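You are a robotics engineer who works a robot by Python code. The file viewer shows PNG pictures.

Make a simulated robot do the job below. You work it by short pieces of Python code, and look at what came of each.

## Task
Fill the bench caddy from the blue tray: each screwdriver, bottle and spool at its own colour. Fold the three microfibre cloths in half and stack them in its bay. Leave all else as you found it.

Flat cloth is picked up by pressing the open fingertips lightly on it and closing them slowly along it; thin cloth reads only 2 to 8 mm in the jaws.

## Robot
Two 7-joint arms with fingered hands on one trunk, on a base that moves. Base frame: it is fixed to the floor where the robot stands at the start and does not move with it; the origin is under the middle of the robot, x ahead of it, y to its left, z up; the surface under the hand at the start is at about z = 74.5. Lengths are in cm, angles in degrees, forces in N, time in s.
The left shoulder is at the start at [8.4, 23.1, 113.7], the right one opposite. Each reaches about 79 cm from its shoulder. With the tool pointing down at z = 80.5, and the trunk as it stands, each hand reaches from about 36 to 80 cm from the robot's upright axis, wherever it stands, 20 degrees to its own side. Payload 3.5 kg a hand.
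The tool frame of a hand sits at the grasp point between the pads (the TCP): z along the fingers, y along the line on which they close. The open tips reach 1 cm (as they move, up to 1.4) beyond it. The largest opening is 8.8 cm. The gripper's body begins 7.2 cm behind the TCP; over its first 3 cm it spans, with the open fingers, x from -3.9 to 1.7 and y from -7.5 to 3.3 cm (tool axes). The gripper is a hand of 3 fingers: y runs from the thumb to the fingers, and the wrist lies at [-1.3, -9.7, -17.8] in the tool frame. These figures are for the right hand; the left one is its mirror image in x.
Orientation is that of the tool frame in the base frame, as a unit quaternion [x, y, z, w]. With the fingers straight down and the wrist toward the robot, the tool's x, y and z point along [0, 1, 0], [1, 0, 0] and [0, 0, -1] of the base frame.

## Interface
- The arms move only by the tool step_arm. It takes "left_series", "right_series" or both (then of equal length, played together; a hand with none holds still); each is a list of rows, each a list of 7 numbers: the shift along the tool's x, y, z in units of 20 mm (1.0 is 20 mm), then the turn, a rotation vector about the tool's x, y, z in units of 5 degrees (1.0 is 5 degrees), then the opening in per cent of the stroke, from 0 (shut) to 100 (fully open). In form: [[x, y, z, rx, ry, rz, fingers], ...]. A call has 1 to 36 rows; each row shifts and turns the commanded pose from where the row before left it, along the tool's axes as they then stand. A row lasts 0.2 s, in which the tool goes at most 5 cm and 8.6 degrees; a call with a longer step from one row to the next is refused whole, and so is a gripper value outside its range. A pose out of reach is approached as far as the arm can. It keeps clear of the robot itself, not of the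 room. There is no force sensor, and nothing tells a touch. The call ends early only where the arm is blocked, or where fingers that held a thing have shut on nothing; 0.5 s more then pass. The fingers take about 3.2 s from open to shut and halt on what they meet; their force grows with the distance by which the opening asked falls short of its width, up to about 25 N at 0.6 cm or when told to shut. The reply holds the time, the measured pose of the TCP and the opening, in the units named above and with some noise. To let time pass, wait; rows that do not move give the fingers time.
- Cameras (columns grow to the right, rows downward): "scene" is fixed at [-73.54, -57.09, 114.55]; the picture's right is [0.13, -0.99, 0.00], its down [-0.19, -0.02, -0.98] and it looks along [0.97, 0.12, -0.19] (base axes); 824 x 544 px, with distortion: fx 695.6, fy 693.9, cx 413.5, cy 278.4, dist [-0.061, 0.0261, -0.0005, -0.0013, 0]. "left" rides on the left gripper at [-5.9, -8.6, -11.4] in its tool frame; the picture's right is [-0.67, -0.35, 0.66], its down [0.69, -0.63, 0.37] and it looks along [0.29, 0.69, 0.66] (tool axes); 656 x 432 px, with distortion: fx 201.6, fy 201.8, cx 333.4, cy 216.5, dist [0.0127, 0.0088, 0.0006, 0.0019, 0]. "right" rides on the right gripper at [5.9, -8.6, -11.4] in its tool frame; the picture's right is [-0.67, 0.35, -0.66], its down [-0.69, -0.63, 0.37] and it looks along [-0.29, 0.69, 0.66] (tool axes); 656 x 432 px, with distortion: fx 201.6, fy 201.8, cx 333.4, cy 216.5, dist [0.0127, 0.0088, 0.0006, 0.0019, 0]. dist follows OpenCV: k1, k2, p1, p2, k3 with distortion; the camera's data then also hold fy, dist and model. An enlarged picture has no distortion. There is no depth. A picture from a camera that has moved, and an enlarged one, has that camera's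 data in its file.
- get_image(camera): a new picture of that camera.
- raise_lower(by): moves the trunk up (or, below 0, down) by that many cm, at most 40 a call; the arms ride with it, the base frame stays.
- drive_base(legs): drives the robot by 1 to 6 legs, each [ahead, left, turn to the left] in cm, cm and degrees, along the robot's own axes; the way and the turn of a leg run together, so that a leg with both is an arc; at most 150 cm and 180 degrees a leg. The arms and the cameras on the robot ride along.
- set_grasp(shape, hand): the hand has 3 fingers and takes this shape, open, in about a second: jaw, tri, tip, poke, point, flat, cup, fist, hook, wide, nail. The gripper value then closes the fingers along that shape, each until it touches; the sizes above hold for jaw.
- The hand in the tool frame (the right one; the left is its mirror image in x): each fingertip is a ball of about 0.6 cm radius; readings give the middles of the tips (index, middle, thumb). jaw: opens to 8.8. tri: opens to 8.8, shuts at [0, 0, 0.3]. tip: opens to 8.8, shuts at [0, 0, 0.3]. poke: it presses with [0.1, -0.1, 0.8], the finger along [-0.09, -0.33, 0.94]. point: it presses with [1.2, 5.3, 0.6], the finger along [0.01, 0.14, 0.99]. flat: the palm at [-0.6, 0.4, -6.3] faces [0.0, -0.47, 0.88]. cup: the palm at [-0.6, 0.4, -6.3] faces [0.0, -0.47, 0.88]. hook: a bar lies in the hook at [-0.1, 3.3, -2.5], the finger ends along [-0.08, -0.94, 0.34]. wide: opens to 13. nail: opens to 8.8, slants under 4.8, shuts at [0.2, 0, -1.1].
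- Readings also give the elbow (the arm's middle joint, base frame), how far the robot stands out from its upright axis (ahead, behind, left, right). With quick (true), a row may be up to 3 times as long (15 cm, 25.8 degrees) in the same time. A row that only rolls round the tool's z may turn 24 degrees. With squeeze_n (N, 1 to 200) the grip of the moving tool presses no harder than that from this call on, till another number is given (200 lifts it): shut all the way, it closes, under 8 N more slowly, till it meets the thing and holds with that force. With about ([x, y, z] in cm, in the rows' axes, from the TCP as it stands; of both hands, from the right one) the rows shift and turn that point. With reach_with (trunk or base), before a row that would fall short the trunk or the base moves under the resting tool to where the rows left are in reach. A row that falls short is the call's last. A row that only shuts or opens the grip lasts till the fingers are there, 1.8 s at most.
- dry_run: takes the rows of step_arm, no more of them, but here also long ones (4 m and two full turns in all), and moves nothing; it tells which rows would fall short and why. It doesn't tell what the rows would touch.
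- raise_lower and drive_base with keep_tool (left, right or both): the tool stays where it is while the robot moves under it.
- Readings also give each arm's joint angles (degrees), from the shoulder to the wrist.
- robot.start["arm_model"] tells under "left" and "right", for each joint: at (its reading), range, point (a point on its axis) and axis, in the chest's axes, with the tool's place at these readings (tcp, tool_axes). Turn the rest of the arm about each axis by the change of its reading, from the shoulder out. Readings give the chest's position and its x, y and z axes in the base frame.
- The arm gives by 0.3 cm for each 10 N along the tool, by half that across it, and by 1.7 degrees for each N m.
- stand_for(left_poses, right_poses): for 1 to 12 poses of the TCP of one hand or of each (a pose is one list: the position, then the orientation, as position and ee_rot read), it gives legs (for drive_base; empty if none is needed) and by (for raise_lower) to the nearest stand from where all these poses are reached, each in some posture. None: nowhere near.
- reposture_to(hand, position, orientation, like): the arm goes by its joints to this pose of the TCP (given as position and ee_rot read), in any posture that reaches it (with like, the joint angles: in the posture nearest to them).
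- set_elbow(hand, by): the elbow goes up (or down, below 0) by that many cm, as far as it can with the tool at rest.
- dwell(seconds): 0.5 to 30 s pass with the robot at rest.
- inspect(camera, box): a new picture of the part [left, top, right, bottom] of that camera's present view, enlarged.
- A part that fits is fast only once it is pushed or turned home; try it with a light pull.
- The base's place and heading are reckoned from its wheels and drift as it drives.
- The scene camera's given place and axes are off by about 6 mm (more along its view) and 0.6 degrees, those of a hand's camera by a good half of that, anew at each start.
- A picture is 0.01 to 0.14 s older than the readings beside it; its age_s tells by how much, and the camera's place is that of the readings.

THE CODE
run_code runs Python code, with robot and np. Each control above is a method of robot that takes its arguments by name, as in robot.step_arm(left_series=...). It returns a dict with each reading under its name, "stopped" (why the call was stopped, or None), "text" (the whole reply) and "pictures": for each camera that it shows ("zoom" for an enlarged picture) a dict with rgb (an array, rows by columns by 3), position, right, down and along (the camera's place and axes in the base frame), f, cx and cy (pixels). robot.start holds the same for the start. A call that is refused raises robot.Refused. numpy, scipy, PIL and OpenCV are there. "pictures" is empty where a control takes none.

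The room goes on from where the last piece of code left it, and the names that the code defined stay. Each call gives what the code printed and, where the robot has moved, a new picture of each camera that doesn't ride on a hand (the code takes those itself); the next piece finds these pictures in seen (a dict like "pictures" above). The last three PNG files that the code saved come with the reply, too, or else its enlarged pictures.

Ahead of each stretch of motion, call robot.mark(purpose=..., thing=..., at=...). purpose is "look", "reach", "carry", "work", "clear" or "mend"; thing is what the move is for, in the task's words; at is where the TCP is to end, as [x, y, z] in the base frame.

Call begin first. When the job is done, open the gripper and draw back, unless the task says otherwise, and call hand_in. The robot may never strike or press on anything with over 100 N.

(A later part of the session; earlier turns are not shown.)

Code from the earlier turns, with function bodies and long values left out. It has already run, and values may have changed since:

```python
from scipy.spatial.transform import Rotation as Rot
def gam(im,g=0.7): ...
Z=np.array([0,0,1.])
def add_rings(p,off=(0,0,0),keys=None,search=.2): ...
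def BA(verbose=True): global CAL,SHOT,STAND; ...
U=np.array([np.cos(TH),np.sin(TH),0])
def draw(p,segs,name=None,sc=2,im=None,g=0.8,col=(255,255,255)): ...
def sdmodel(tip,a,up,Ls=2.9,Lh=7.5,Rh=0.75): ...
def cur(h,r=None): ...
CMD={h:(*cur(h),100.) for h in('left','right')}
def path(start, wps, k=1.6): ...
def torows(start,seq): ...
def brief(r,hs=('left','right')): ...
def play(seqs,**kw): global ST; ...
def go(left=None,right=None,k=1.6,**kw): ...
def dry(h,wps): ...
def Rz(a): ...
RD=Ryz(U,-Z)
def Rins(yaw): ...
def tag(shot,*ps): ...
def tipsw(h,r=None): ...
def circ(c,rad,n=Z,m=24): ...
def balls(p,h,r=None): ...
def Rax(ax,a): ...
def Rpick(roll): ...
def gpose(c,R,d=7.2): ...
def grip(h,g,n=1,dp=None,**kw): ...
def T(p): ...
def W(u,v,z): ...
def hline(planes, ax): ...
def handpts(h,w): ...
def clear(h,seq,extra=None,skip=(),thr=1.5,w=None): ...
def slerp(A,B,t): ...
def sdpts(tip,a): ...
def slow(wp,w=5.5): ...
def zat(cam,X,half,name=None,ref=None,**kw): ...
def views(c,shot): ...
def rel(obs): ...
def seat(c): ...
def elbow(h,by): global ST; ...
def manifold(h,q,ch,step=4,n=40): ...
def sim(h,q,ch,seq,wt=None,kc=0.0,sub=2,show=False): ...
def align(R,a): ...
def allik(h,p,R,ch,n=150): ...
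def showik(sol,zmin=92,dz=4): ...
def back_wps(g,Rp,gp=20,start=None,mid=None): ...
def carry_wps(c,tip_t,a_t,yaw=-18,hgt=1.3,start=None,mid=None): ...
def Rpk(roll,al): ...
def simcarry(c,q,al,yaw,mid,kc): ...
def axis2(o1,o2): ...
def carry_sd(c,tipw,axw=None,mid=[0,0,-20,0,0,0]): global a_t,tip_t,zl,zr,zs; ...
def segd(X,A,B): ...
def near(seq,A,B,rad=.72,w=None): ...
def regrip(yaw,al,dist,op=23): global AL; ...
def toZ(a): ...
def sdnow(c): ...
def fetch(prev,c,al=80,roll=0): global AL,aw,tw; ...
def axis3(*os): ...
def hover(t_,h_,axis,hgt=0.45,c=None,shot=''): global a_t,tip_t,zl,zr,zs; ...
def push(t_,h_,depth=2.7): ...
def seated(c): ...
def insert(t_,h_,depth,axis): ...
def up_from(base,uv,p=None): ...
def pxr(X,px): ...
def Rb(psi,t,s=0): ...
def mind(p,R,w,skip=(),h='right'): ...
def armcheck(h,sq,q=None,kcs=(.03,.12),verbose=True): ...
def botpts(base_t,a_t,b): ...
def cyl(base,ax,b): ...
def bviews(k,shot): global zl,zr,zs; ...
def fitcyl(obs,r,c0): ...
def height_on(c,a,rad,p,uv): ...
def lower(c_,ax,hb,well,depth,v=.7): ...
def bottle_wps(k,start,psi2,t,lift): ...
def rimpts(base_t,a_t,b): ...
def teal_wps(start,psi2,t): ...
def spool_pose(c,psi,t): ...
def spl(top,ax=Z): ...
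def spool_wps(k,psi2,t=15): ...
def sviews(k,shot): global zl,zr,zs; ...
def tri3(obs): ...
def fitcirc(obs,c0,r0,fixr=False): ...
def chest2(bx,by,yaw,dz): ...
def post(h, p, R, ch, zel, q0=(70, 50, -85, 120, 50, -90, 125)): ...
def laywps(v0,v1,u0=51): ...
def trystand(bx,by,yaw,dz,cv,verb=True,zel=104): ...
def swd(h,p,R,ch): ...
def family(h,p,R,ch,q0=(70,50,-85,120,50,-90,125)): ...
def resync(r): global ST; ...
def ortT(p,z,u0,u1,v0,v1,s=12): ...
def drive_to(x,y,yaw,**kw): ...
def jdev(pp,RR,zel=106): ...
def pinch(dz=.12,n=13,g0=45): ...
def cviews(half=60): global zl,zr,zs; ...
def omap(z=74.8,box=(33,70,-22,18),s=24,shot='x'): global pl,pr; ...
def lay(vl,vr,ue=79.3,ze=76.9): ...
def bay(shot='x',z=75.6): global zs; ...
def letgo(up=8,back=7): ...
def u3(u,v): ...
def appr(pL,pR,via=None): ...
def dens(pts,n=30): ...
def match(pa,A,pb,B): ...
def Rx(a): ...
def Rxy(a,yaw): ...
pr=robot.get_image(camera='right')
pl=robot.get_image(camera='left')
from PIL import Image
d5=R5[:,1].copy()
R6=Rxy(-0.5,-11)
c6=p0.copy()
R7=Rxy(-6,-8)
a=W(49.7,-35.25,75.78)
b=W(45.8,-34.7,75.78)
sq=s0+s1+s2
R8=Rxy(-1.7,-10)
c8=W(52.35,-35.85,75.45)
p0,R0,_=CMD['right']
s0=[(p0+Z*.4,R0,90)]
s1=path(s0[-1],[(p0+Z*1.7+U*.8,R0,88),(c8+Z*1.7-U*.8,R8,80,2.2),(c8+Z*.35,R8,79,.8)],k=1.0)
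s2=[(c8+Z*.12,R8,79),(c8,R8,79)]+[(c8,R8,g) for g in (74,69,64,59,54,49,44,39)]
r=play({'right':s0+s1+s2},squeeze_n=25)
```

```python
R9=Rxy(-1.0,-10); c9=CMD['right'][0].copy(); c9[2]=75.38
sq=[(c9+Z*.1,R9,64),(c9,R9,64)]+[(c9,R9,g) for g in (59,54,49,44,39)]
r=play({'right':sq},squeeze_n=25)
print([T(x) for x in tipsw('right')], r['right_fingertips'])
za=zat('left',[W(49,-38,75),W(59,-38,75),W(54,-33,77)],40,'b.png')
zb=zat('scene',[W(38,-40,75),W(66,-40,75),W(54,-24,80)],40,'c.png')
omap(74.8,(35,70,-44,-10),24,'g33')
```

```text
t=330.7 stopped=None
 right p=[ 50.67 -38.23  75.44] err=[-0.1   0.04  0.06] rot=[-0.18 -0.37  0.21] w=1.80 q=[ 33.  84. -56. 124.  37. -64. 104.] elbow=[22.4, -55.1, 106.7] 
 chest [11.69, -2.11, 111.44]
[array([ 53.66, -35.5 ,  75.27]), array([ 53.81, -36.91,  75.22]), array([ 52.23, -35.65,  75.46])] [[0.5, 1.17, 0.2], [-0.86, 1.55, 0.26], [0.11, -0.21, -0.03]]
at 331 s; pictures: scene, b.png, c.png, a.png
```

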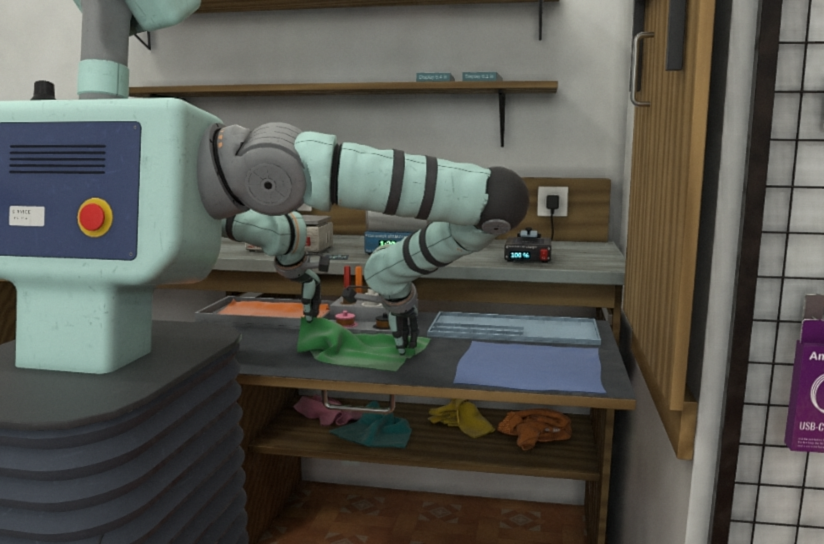

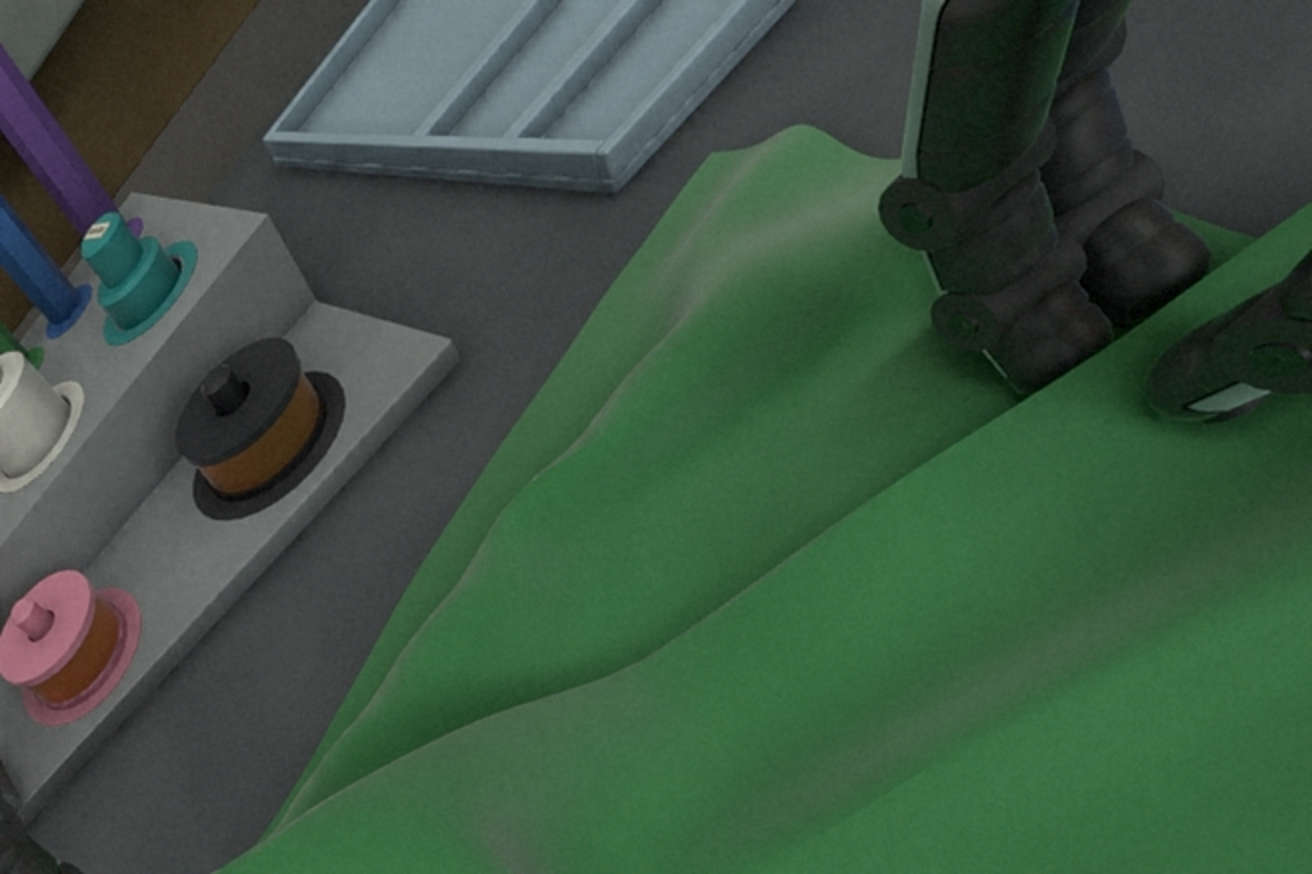

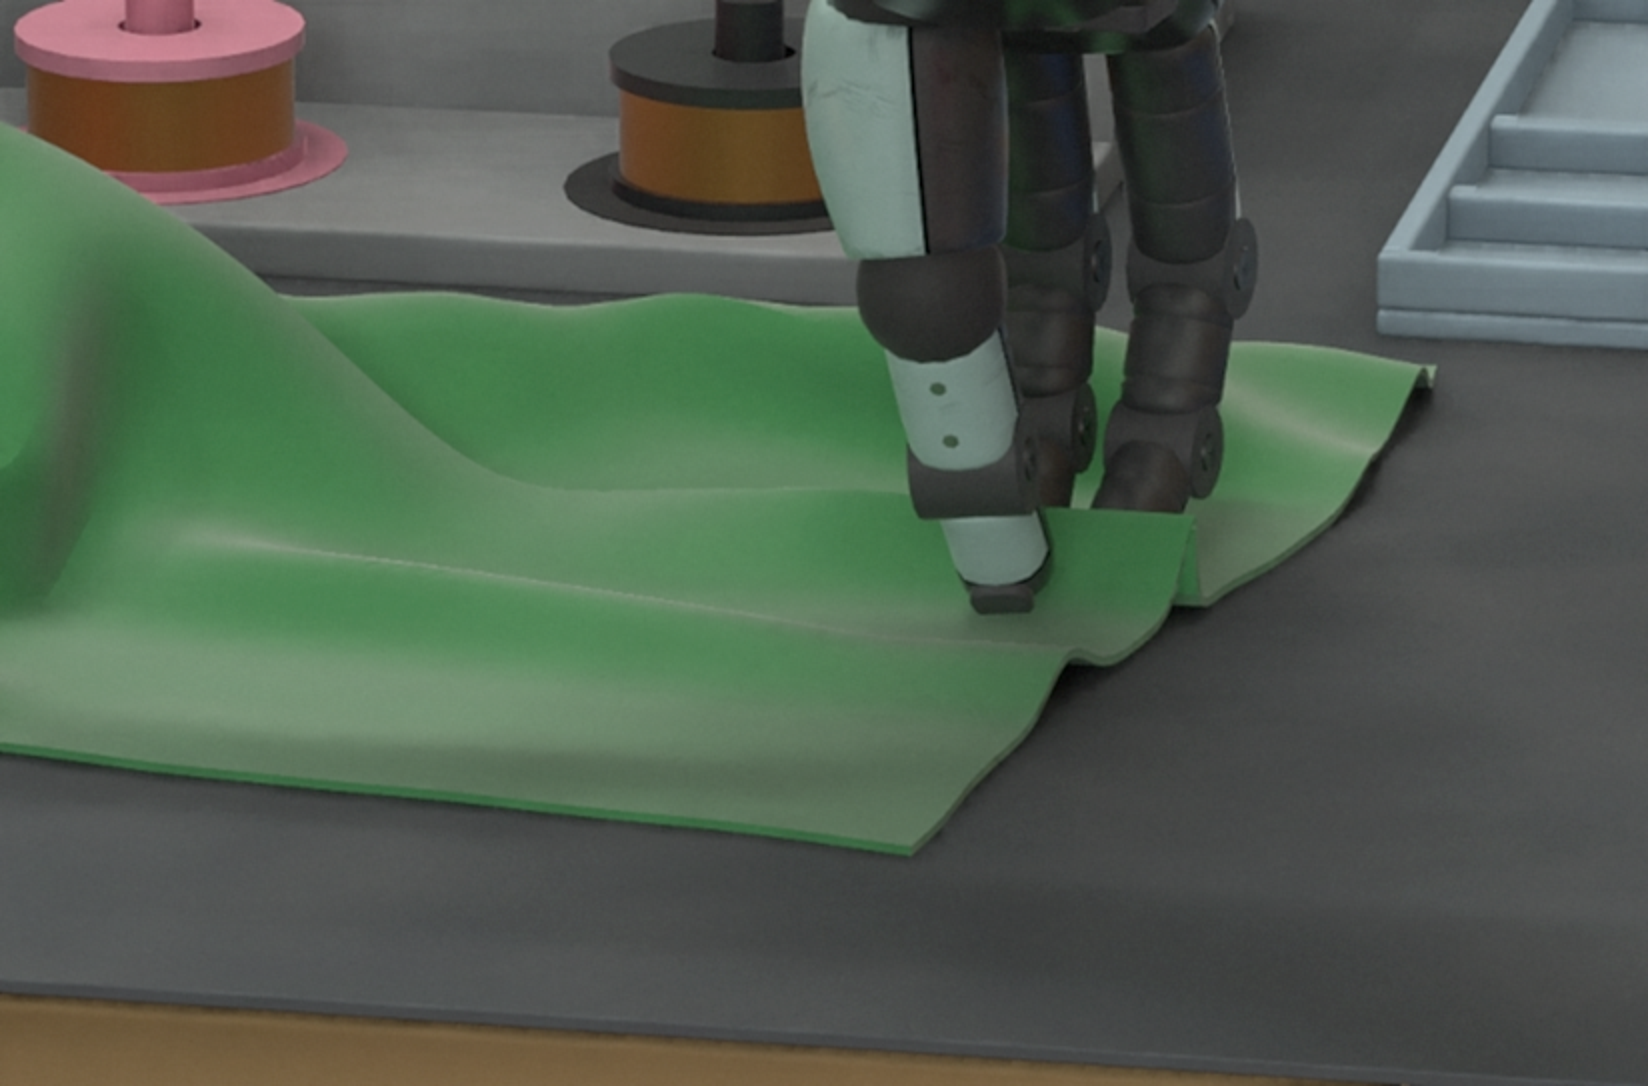

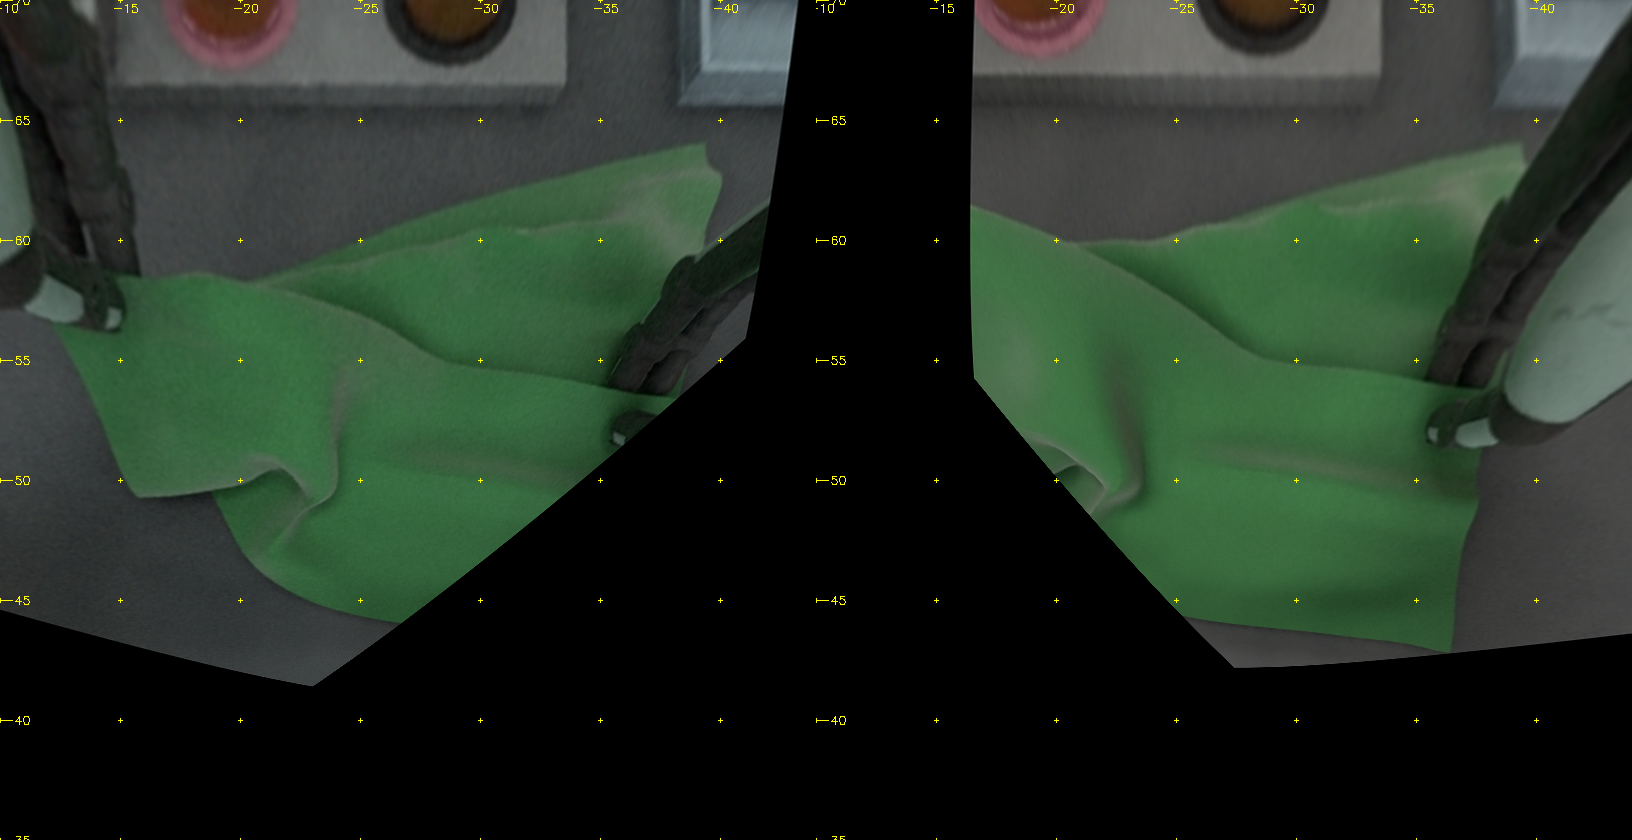

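```python
r=play({'right':[(c9,R9,0),(c9,R9,0)]},squeeze_n=10)
print([T(x) for x in tipsw('right')], r['right_fingertips'])
za=zat('left',[W(49,-38,75),W(59,-38,75),W(54,-33,77)],40,'b.png')
zb=zat('scene',[W(38,-40,75),W(66,-40,75),W(54,-24,80)],40,'c.png')
zc=zat('right',[W(50,-38,75),W(56,-38,75),W(53,-33,77)],40,'a.png')
```

```text
t=331.7 stopped=None
 right p=[ 50.77 -38.23  75.51] err=[0.   0.04 0.13] rot=[-0.36 -0.51  0.28] w=1.50 q=[ 33.  84. -56. 124.  37. -64. 104.] elbow=[22.4, -55.2, 106.7] 
 chest [11.73, -2.1, 111.44]
[array([ 53.61, -35.39,  75.33]), array([ 53.72, -36.88,  75.36]), array([ 52.33, -35.64,  75.53])] [[0.58, 1.0, 0.21], [-0.87, 1.36, 0.19], [0.11, -0.21, -0.03]]
at 332 s; pictures: scene, b.png, c.png, a.png
```

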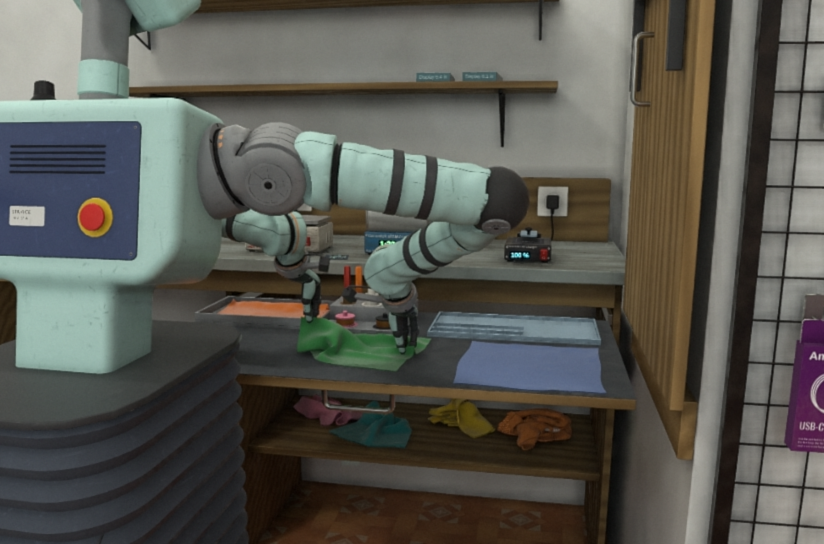

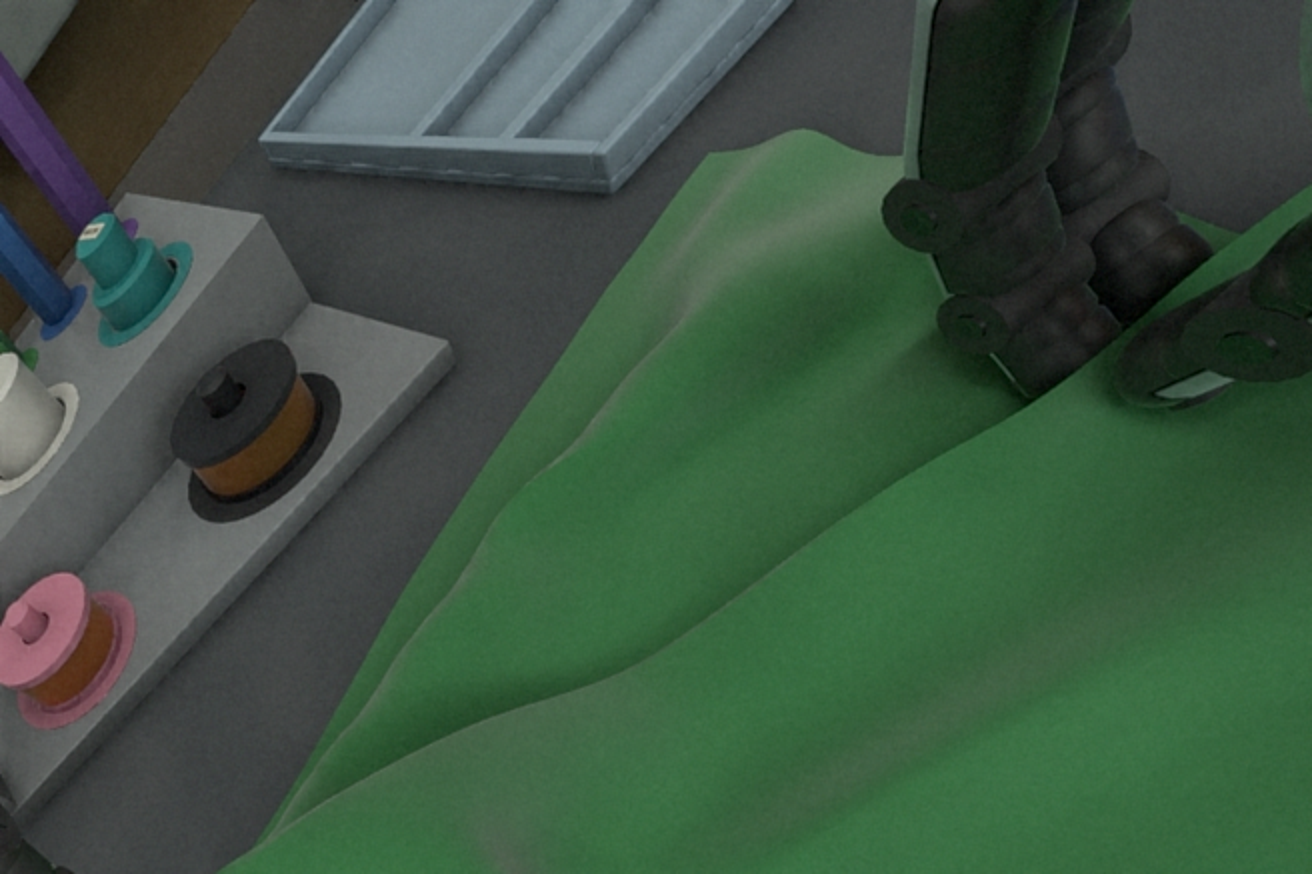

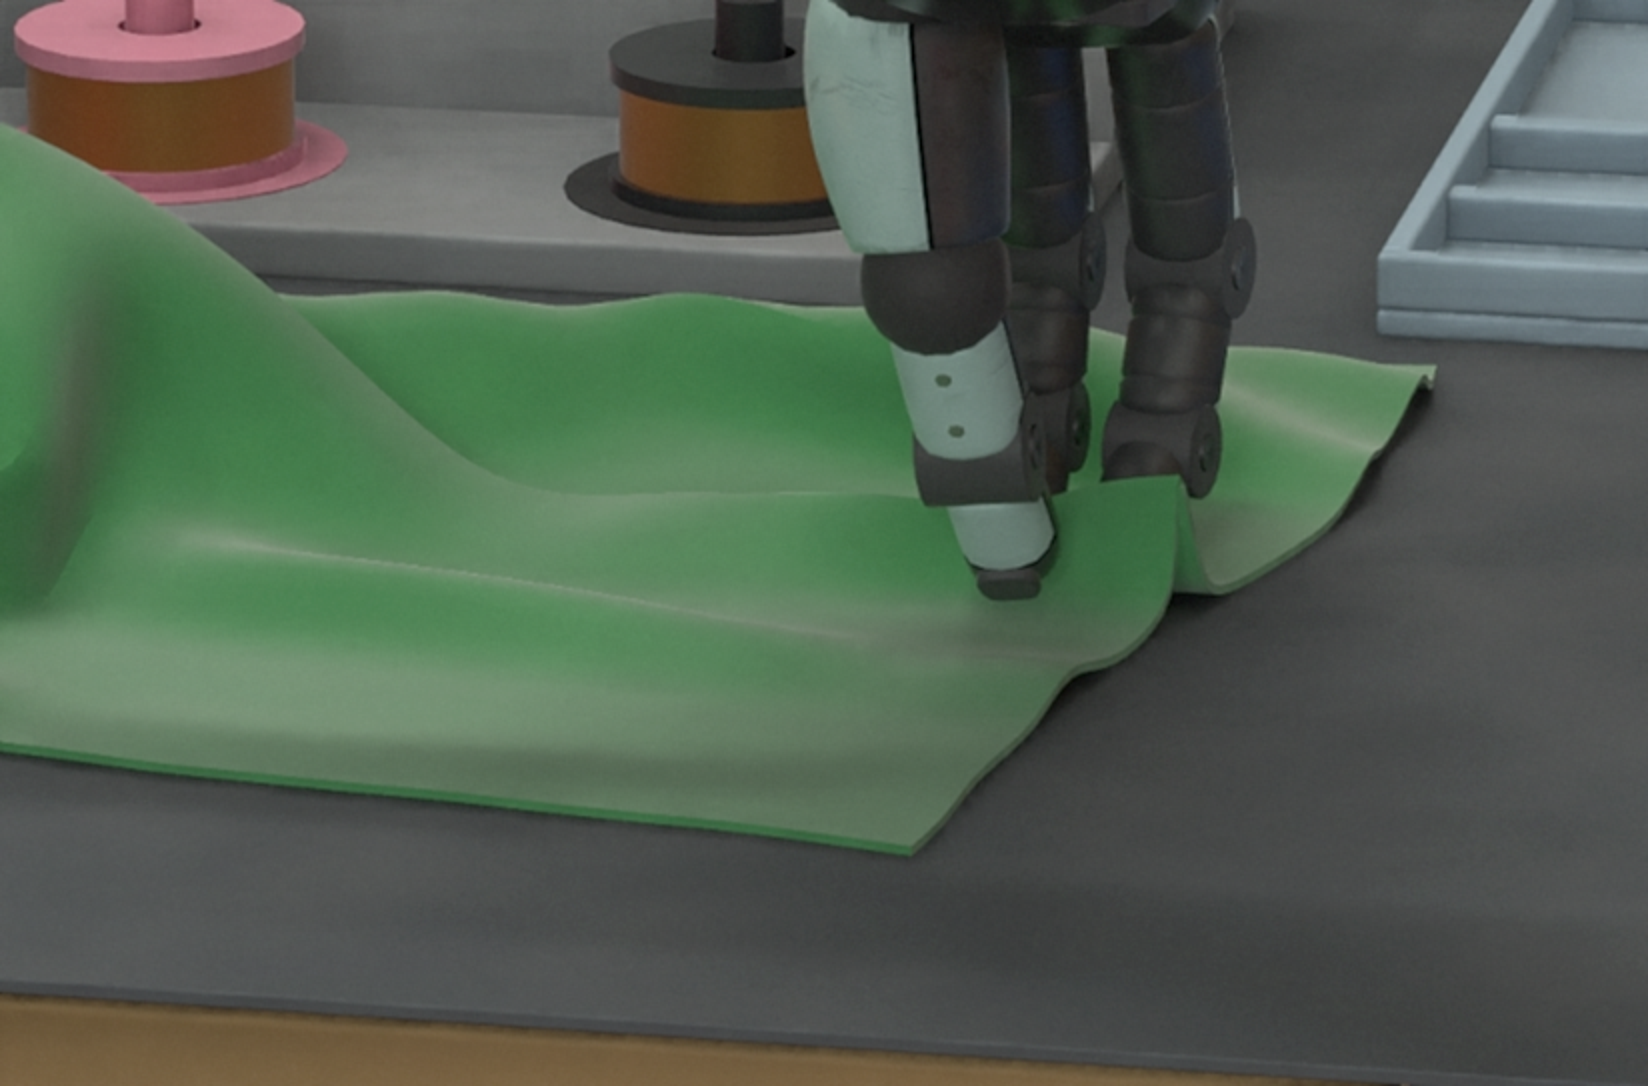

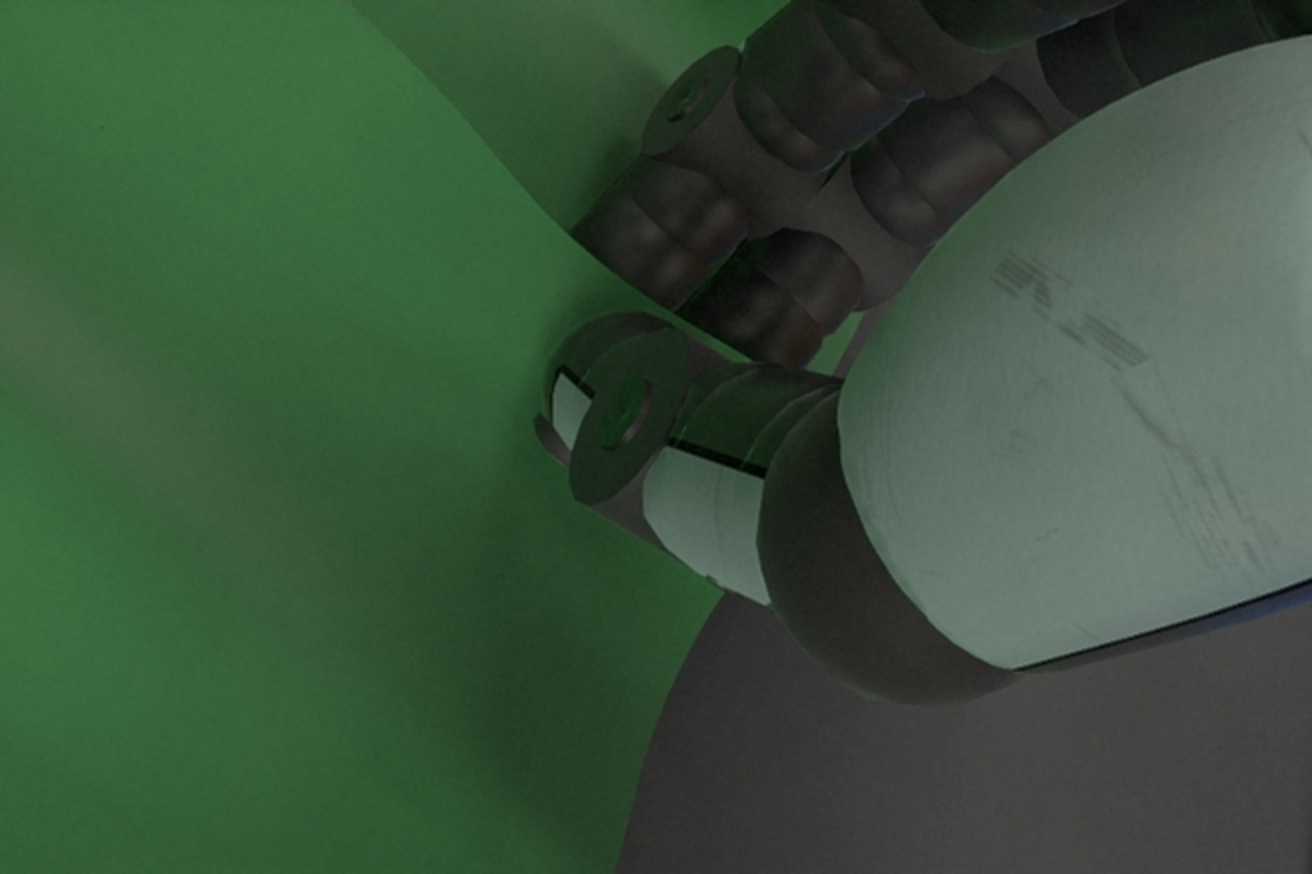

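```python
robot.mark(purpose='work',thing='green microfibre cloth',at=list(W(53.2,-36.2,80.5)))
s0=[(c9+Z*dz,R9,0) for dz in (.15,.3,.5,.8)]
s1=path(s0[-1],[(W(52.7,-35.9,78),Rxy(-.5,-6),0,.7),(W(53.2,-36.2,80.5),RD,0,1.0)],k=1.0)
r=play({'right':s0+s1},squeeze_n=10)
print([T(x) for x in tipsw('right')], r['right_fingertips'])
zb=zat('scene',[W(38,-40,75),W(66,-40,75),W(54,-12,83)],40,'c.png')
omap(74.8,(35,70,-44,-10),24,'g34')
Image.fromarray(np.hstack([gam(pl['rgb'],.75),gam(pr['rgb'],.75)])).resize((1968,648),Image.BICUBIC).save('b.png')
```

```text
t=334.3 stopped=None
 right p=[ 51.32 -38.65  80.44] err=[-0.11  0.02 -0.06] rot=[-0.17 -0.16 -0.05] w=0.88 q=[ 38.  93. -56. 127.  48. -53.  88.] elbow=[21.7, -55.6, 111.7] 
 chest [11.73, -2.14, 111.43]
[array([ 54.09, -35.6 ,  80.23]), array([ 53.92, -37.14,  80.2 ]), array([ 52.9 , -36.07,  80.49])] [[0.58, 1.0, 0.21], [-0.96, 0.83, 0.25], [0.11, -0.19, -0.05]]
at 334 s; pictures: scene, c.png, a.png, b.png
```

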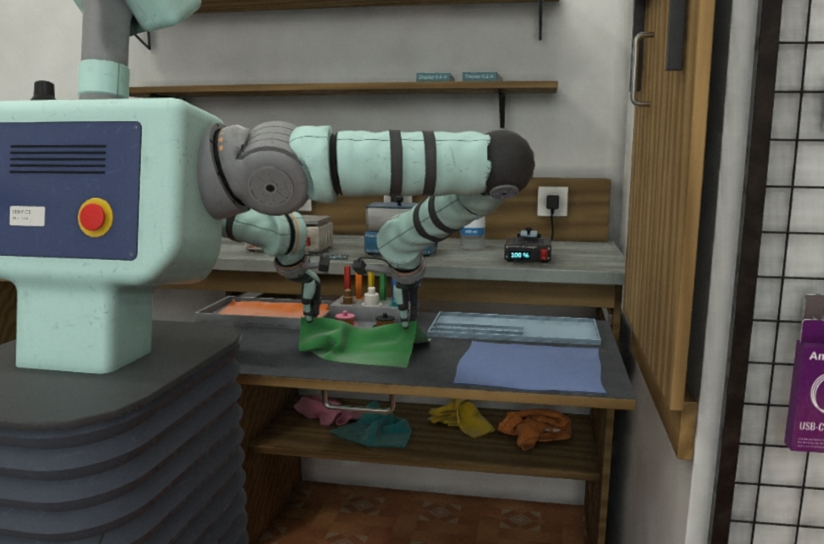

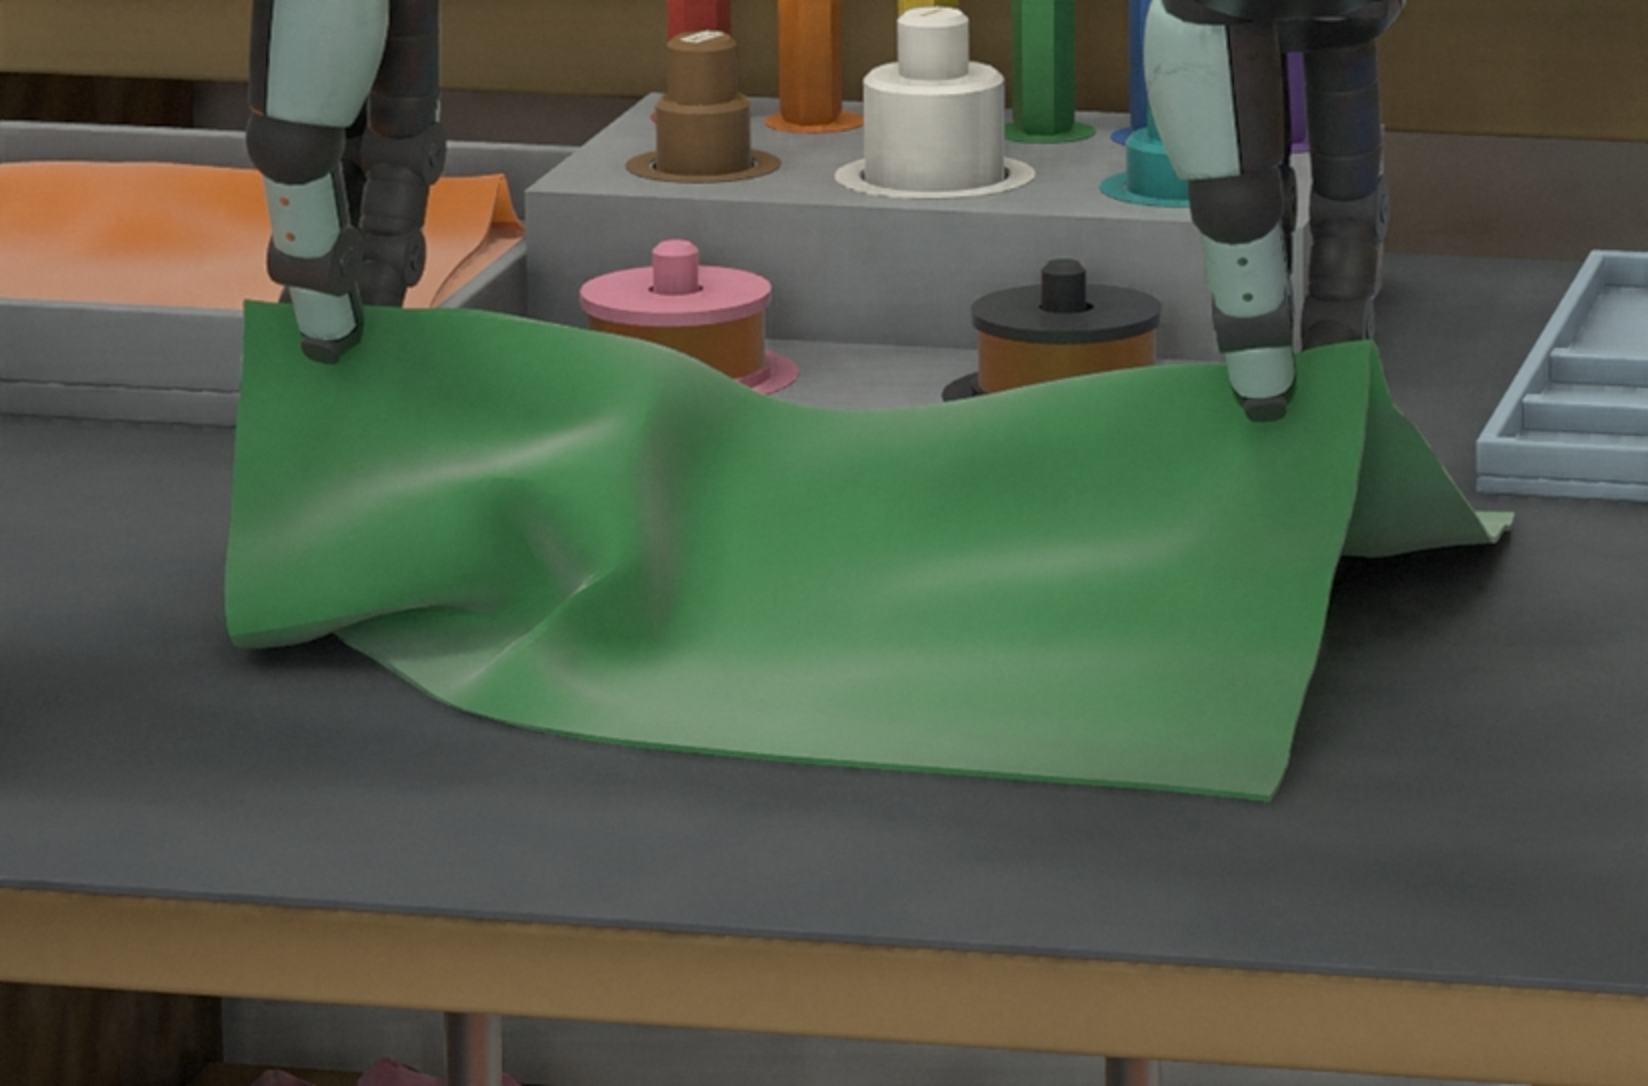

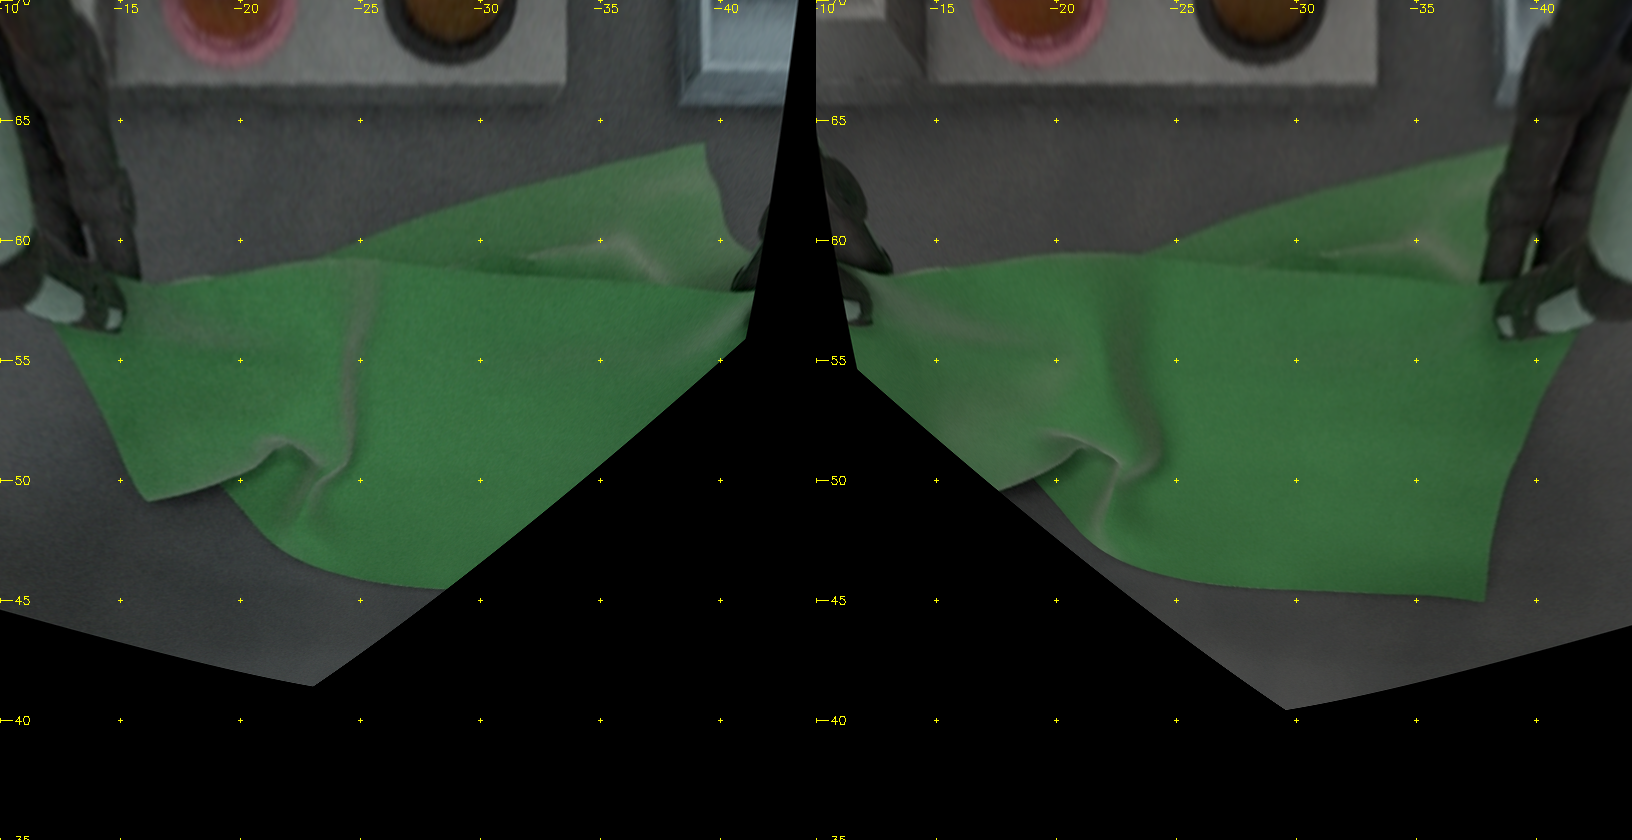

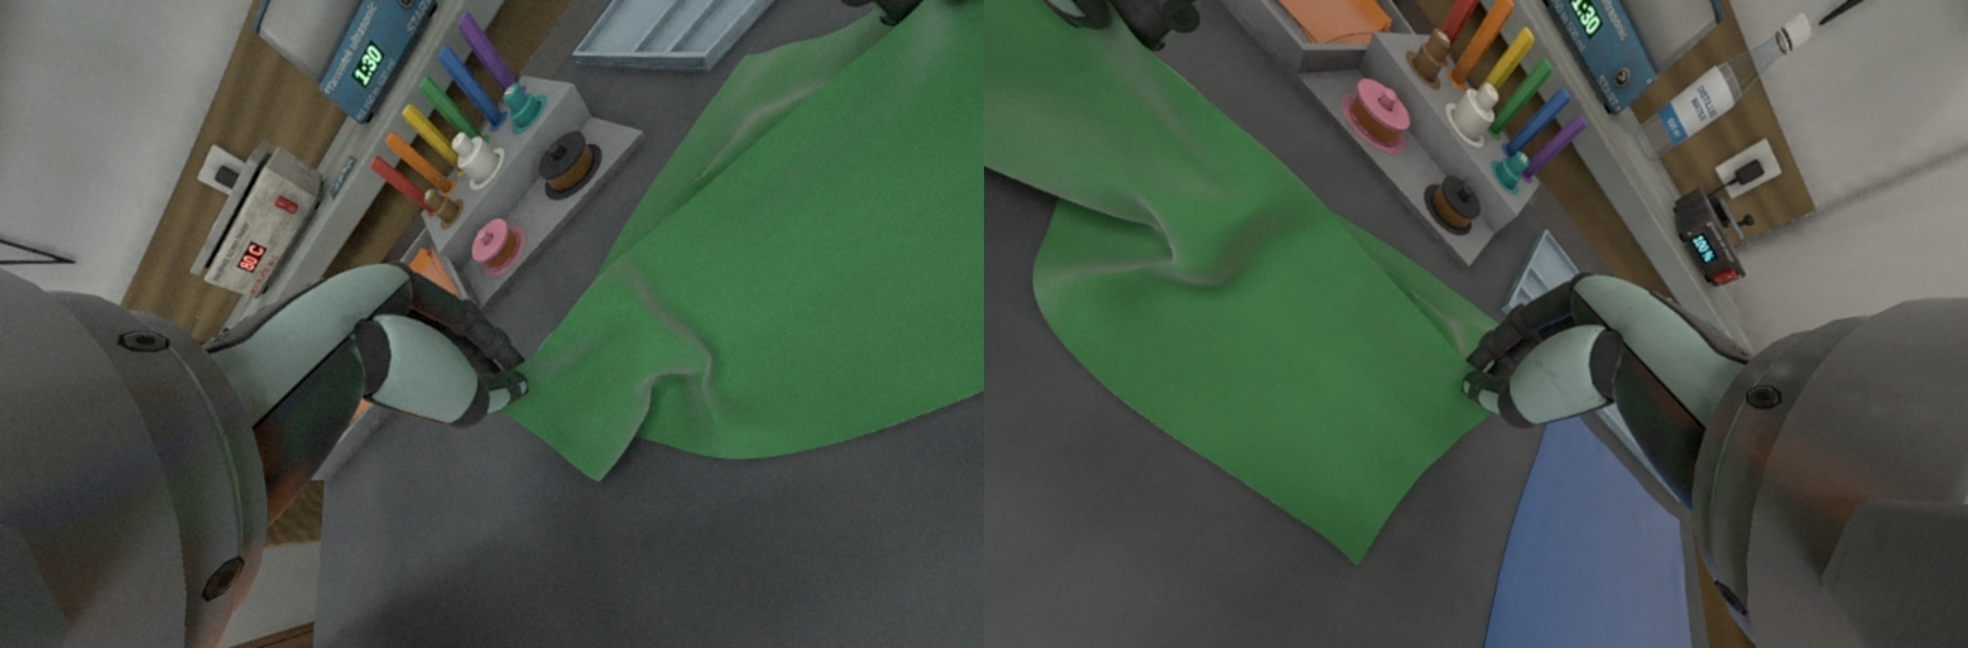

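```python
wl=[(W(53.3,-15.2,85),RD,0,1.3),(W(53.2,-12.4,90),RD,0,1.5)]
wr=[(W(53.2,-35.4,85),RD,0,1.3),(W(53.2,-33.0,90),RD,0,1.5)]
sl=path(CMD['left'],wl);sr=path(CMD['right'],wr)
print(len(sl),len(sr))
print(robot.dry_run(left_series=torows(CMD['left'],sl))['text'][:300]);print(robot.dry_run(right_series=torows(CMD['right'],sr))['text'][:300])
```

```text
11 10
every row is in reach
left fingertips at the last pose, as now bent (base frame): [[53.4, -15.5, 89.7], [53.6, -14.1, 89.9], [52.2, -15.0, 89.9]]
every row is in reach
right fingertips at the last pose, as now bent (base frame): [[52.5, -34.9, 89.7], [52.3, -36.3, 89.6], [51.3, -35.3, 89.9]]
at 334 s; pictures: scene
```

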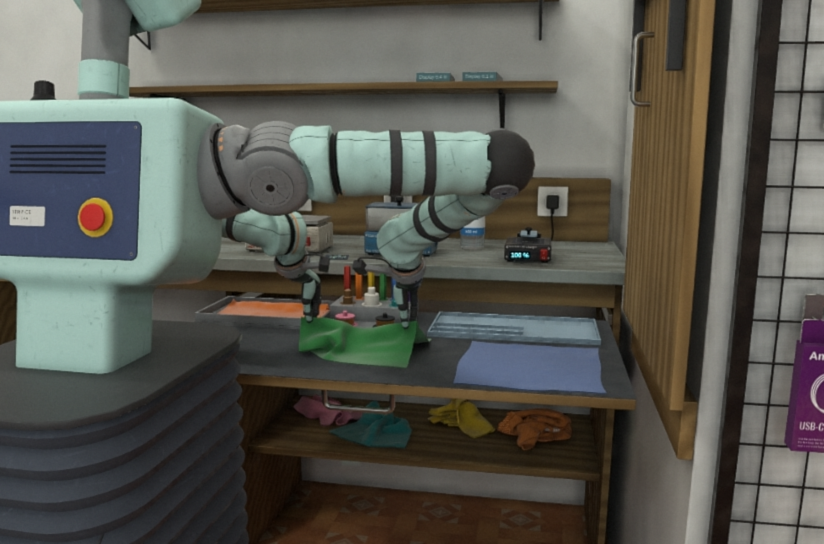

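```python
from scipy.spatial.transform import Slerp
def pair(wps,k=1.5,start=None):
    # wps: (pL,pR,speed[,RL,RR]); both hands in step
    sL,sR=start or (CMD['left'],CMD['right'])
    P=[np.r_[sL[0],sR[0]]];RL=[sL[1]];RR=[sR[1]];ts=[0.]
    for w in wps:
        x=np.r_[w[0],w[1]];RL.append(w[3] if len(w)>3 else RL[-1]);RR.append(w[4] if len(w)>4 else RR[-1])
        dd=max(np.linalg.norm((x-P[-1])[:3]),np.linalg.norm((x-P[-1])[3:]))
        an=max(np.degrees(Rot.from_matrix(A[-2].T@A[-1]).magnitude()) for A in(RL,RR))
        ts.append(ts[-1]+max(dd/w[2],an/5.,.05));P.append(x)
    P=np.array(P);ts=np.array(ts);Tt=ts[-1]+2*k;n=max(int(np.ceil(Tt-.6)),1)
    off=np.linspace(-k,k,41);wt=1-np.abs(off)/k+1e-9;wt/=wt.sum()
    a=Slerp(ts,Rot.from_matrix(RL));b=Slerp(ts,Rot.from_matrix(RR));oL=[];oR=[]
    for i in range(1,n+1):
        t=np.clip(i*Tt/n-k+off,0,ts[-1]);x=np.array([np.interp(t,ts,P[:,j])@wt for j in range(6)])
        oL.append((x[:3],a(t).mean(wt).as_matrix(),sL[2]));oR.append((x[3:],b(t).mean(wt).as_matrix(),sR[2]))
    return {'left':oL,'right':oR}
sq=pair([(W(53.3,-15.4,85),W(53.2,-35.6,85),1.3),(W(53.2,-12.4,90),W(53.2,-33.0,90),1.5)])
for h in sq: armcheck(h,sq[h])
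robot.mark(purpose='carry',thing='green microfibre cloth',at=list(W(53.2,-22.7,90)))
r=play(sq,squeeze_n=10)
zb=zat('scene',[W(50,-40,75),W(56,-40,75),W(54,-8,92)],40,'c.png')
omap(74.8,(35,70,-44,-5),20,'g35')
Image.fromarray(np.hstack([gam(pl['rgb'],.75),gam(pr['rgb'],.75)])).resize((1968,648),Image.BICUBIC).save('b.png')
```

```text
kc 0.03 q [  98.   16.  -79.  101.   89. -116.  143.] elb [ 48.  15. 111.] minz 105 minv 13 |q6|min 105 step 3 err 0.00
  kc 0.12 q [  99.   16.  -79.  101.   89. -115.  143.] elb [ 48.  15. 111.] minz 104 minv 13 |q6|min 106 step 3 err 0.00
  kc 0.03 q [ 49.  99. -49. 135.  71. -65.  86.] elb [ 22. -55. 116.] minz 112 minv -55 |q6|min 53 step 3 err 0.00
  kc 0.12 q [ 45.  98. -45. 135.  71. -66.  85.] elb [ 22. -55. 115.] minz 112 minv -55 |q6|min 53 step 3 err 0.00
t=336.9 stopped=None
 left p=[ 52.55 -14.94  90.05] err=[-0.   -0.04  0.05] rot=[ 0.24  0.08 -0.21] w=0.71 q=[  98.   16.  -79.  100.   89. -116.  143.] elbow=[48.3, 15.0, 110.7]
 right p=[ 51.41 -35.36  89.89] err=[-0.17  0.12 -0.11] rot=[-0.17 -0.16 -0.05] w=0.88 q=[ 49.  99. -50. 136.  69. -65.  87.] elbow=[21.6, -55.3, 116.0] 
 chest [11.74, -2.1, 111.43]
at 339 s; pictures: scene, c.png, a.png, b.png
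```

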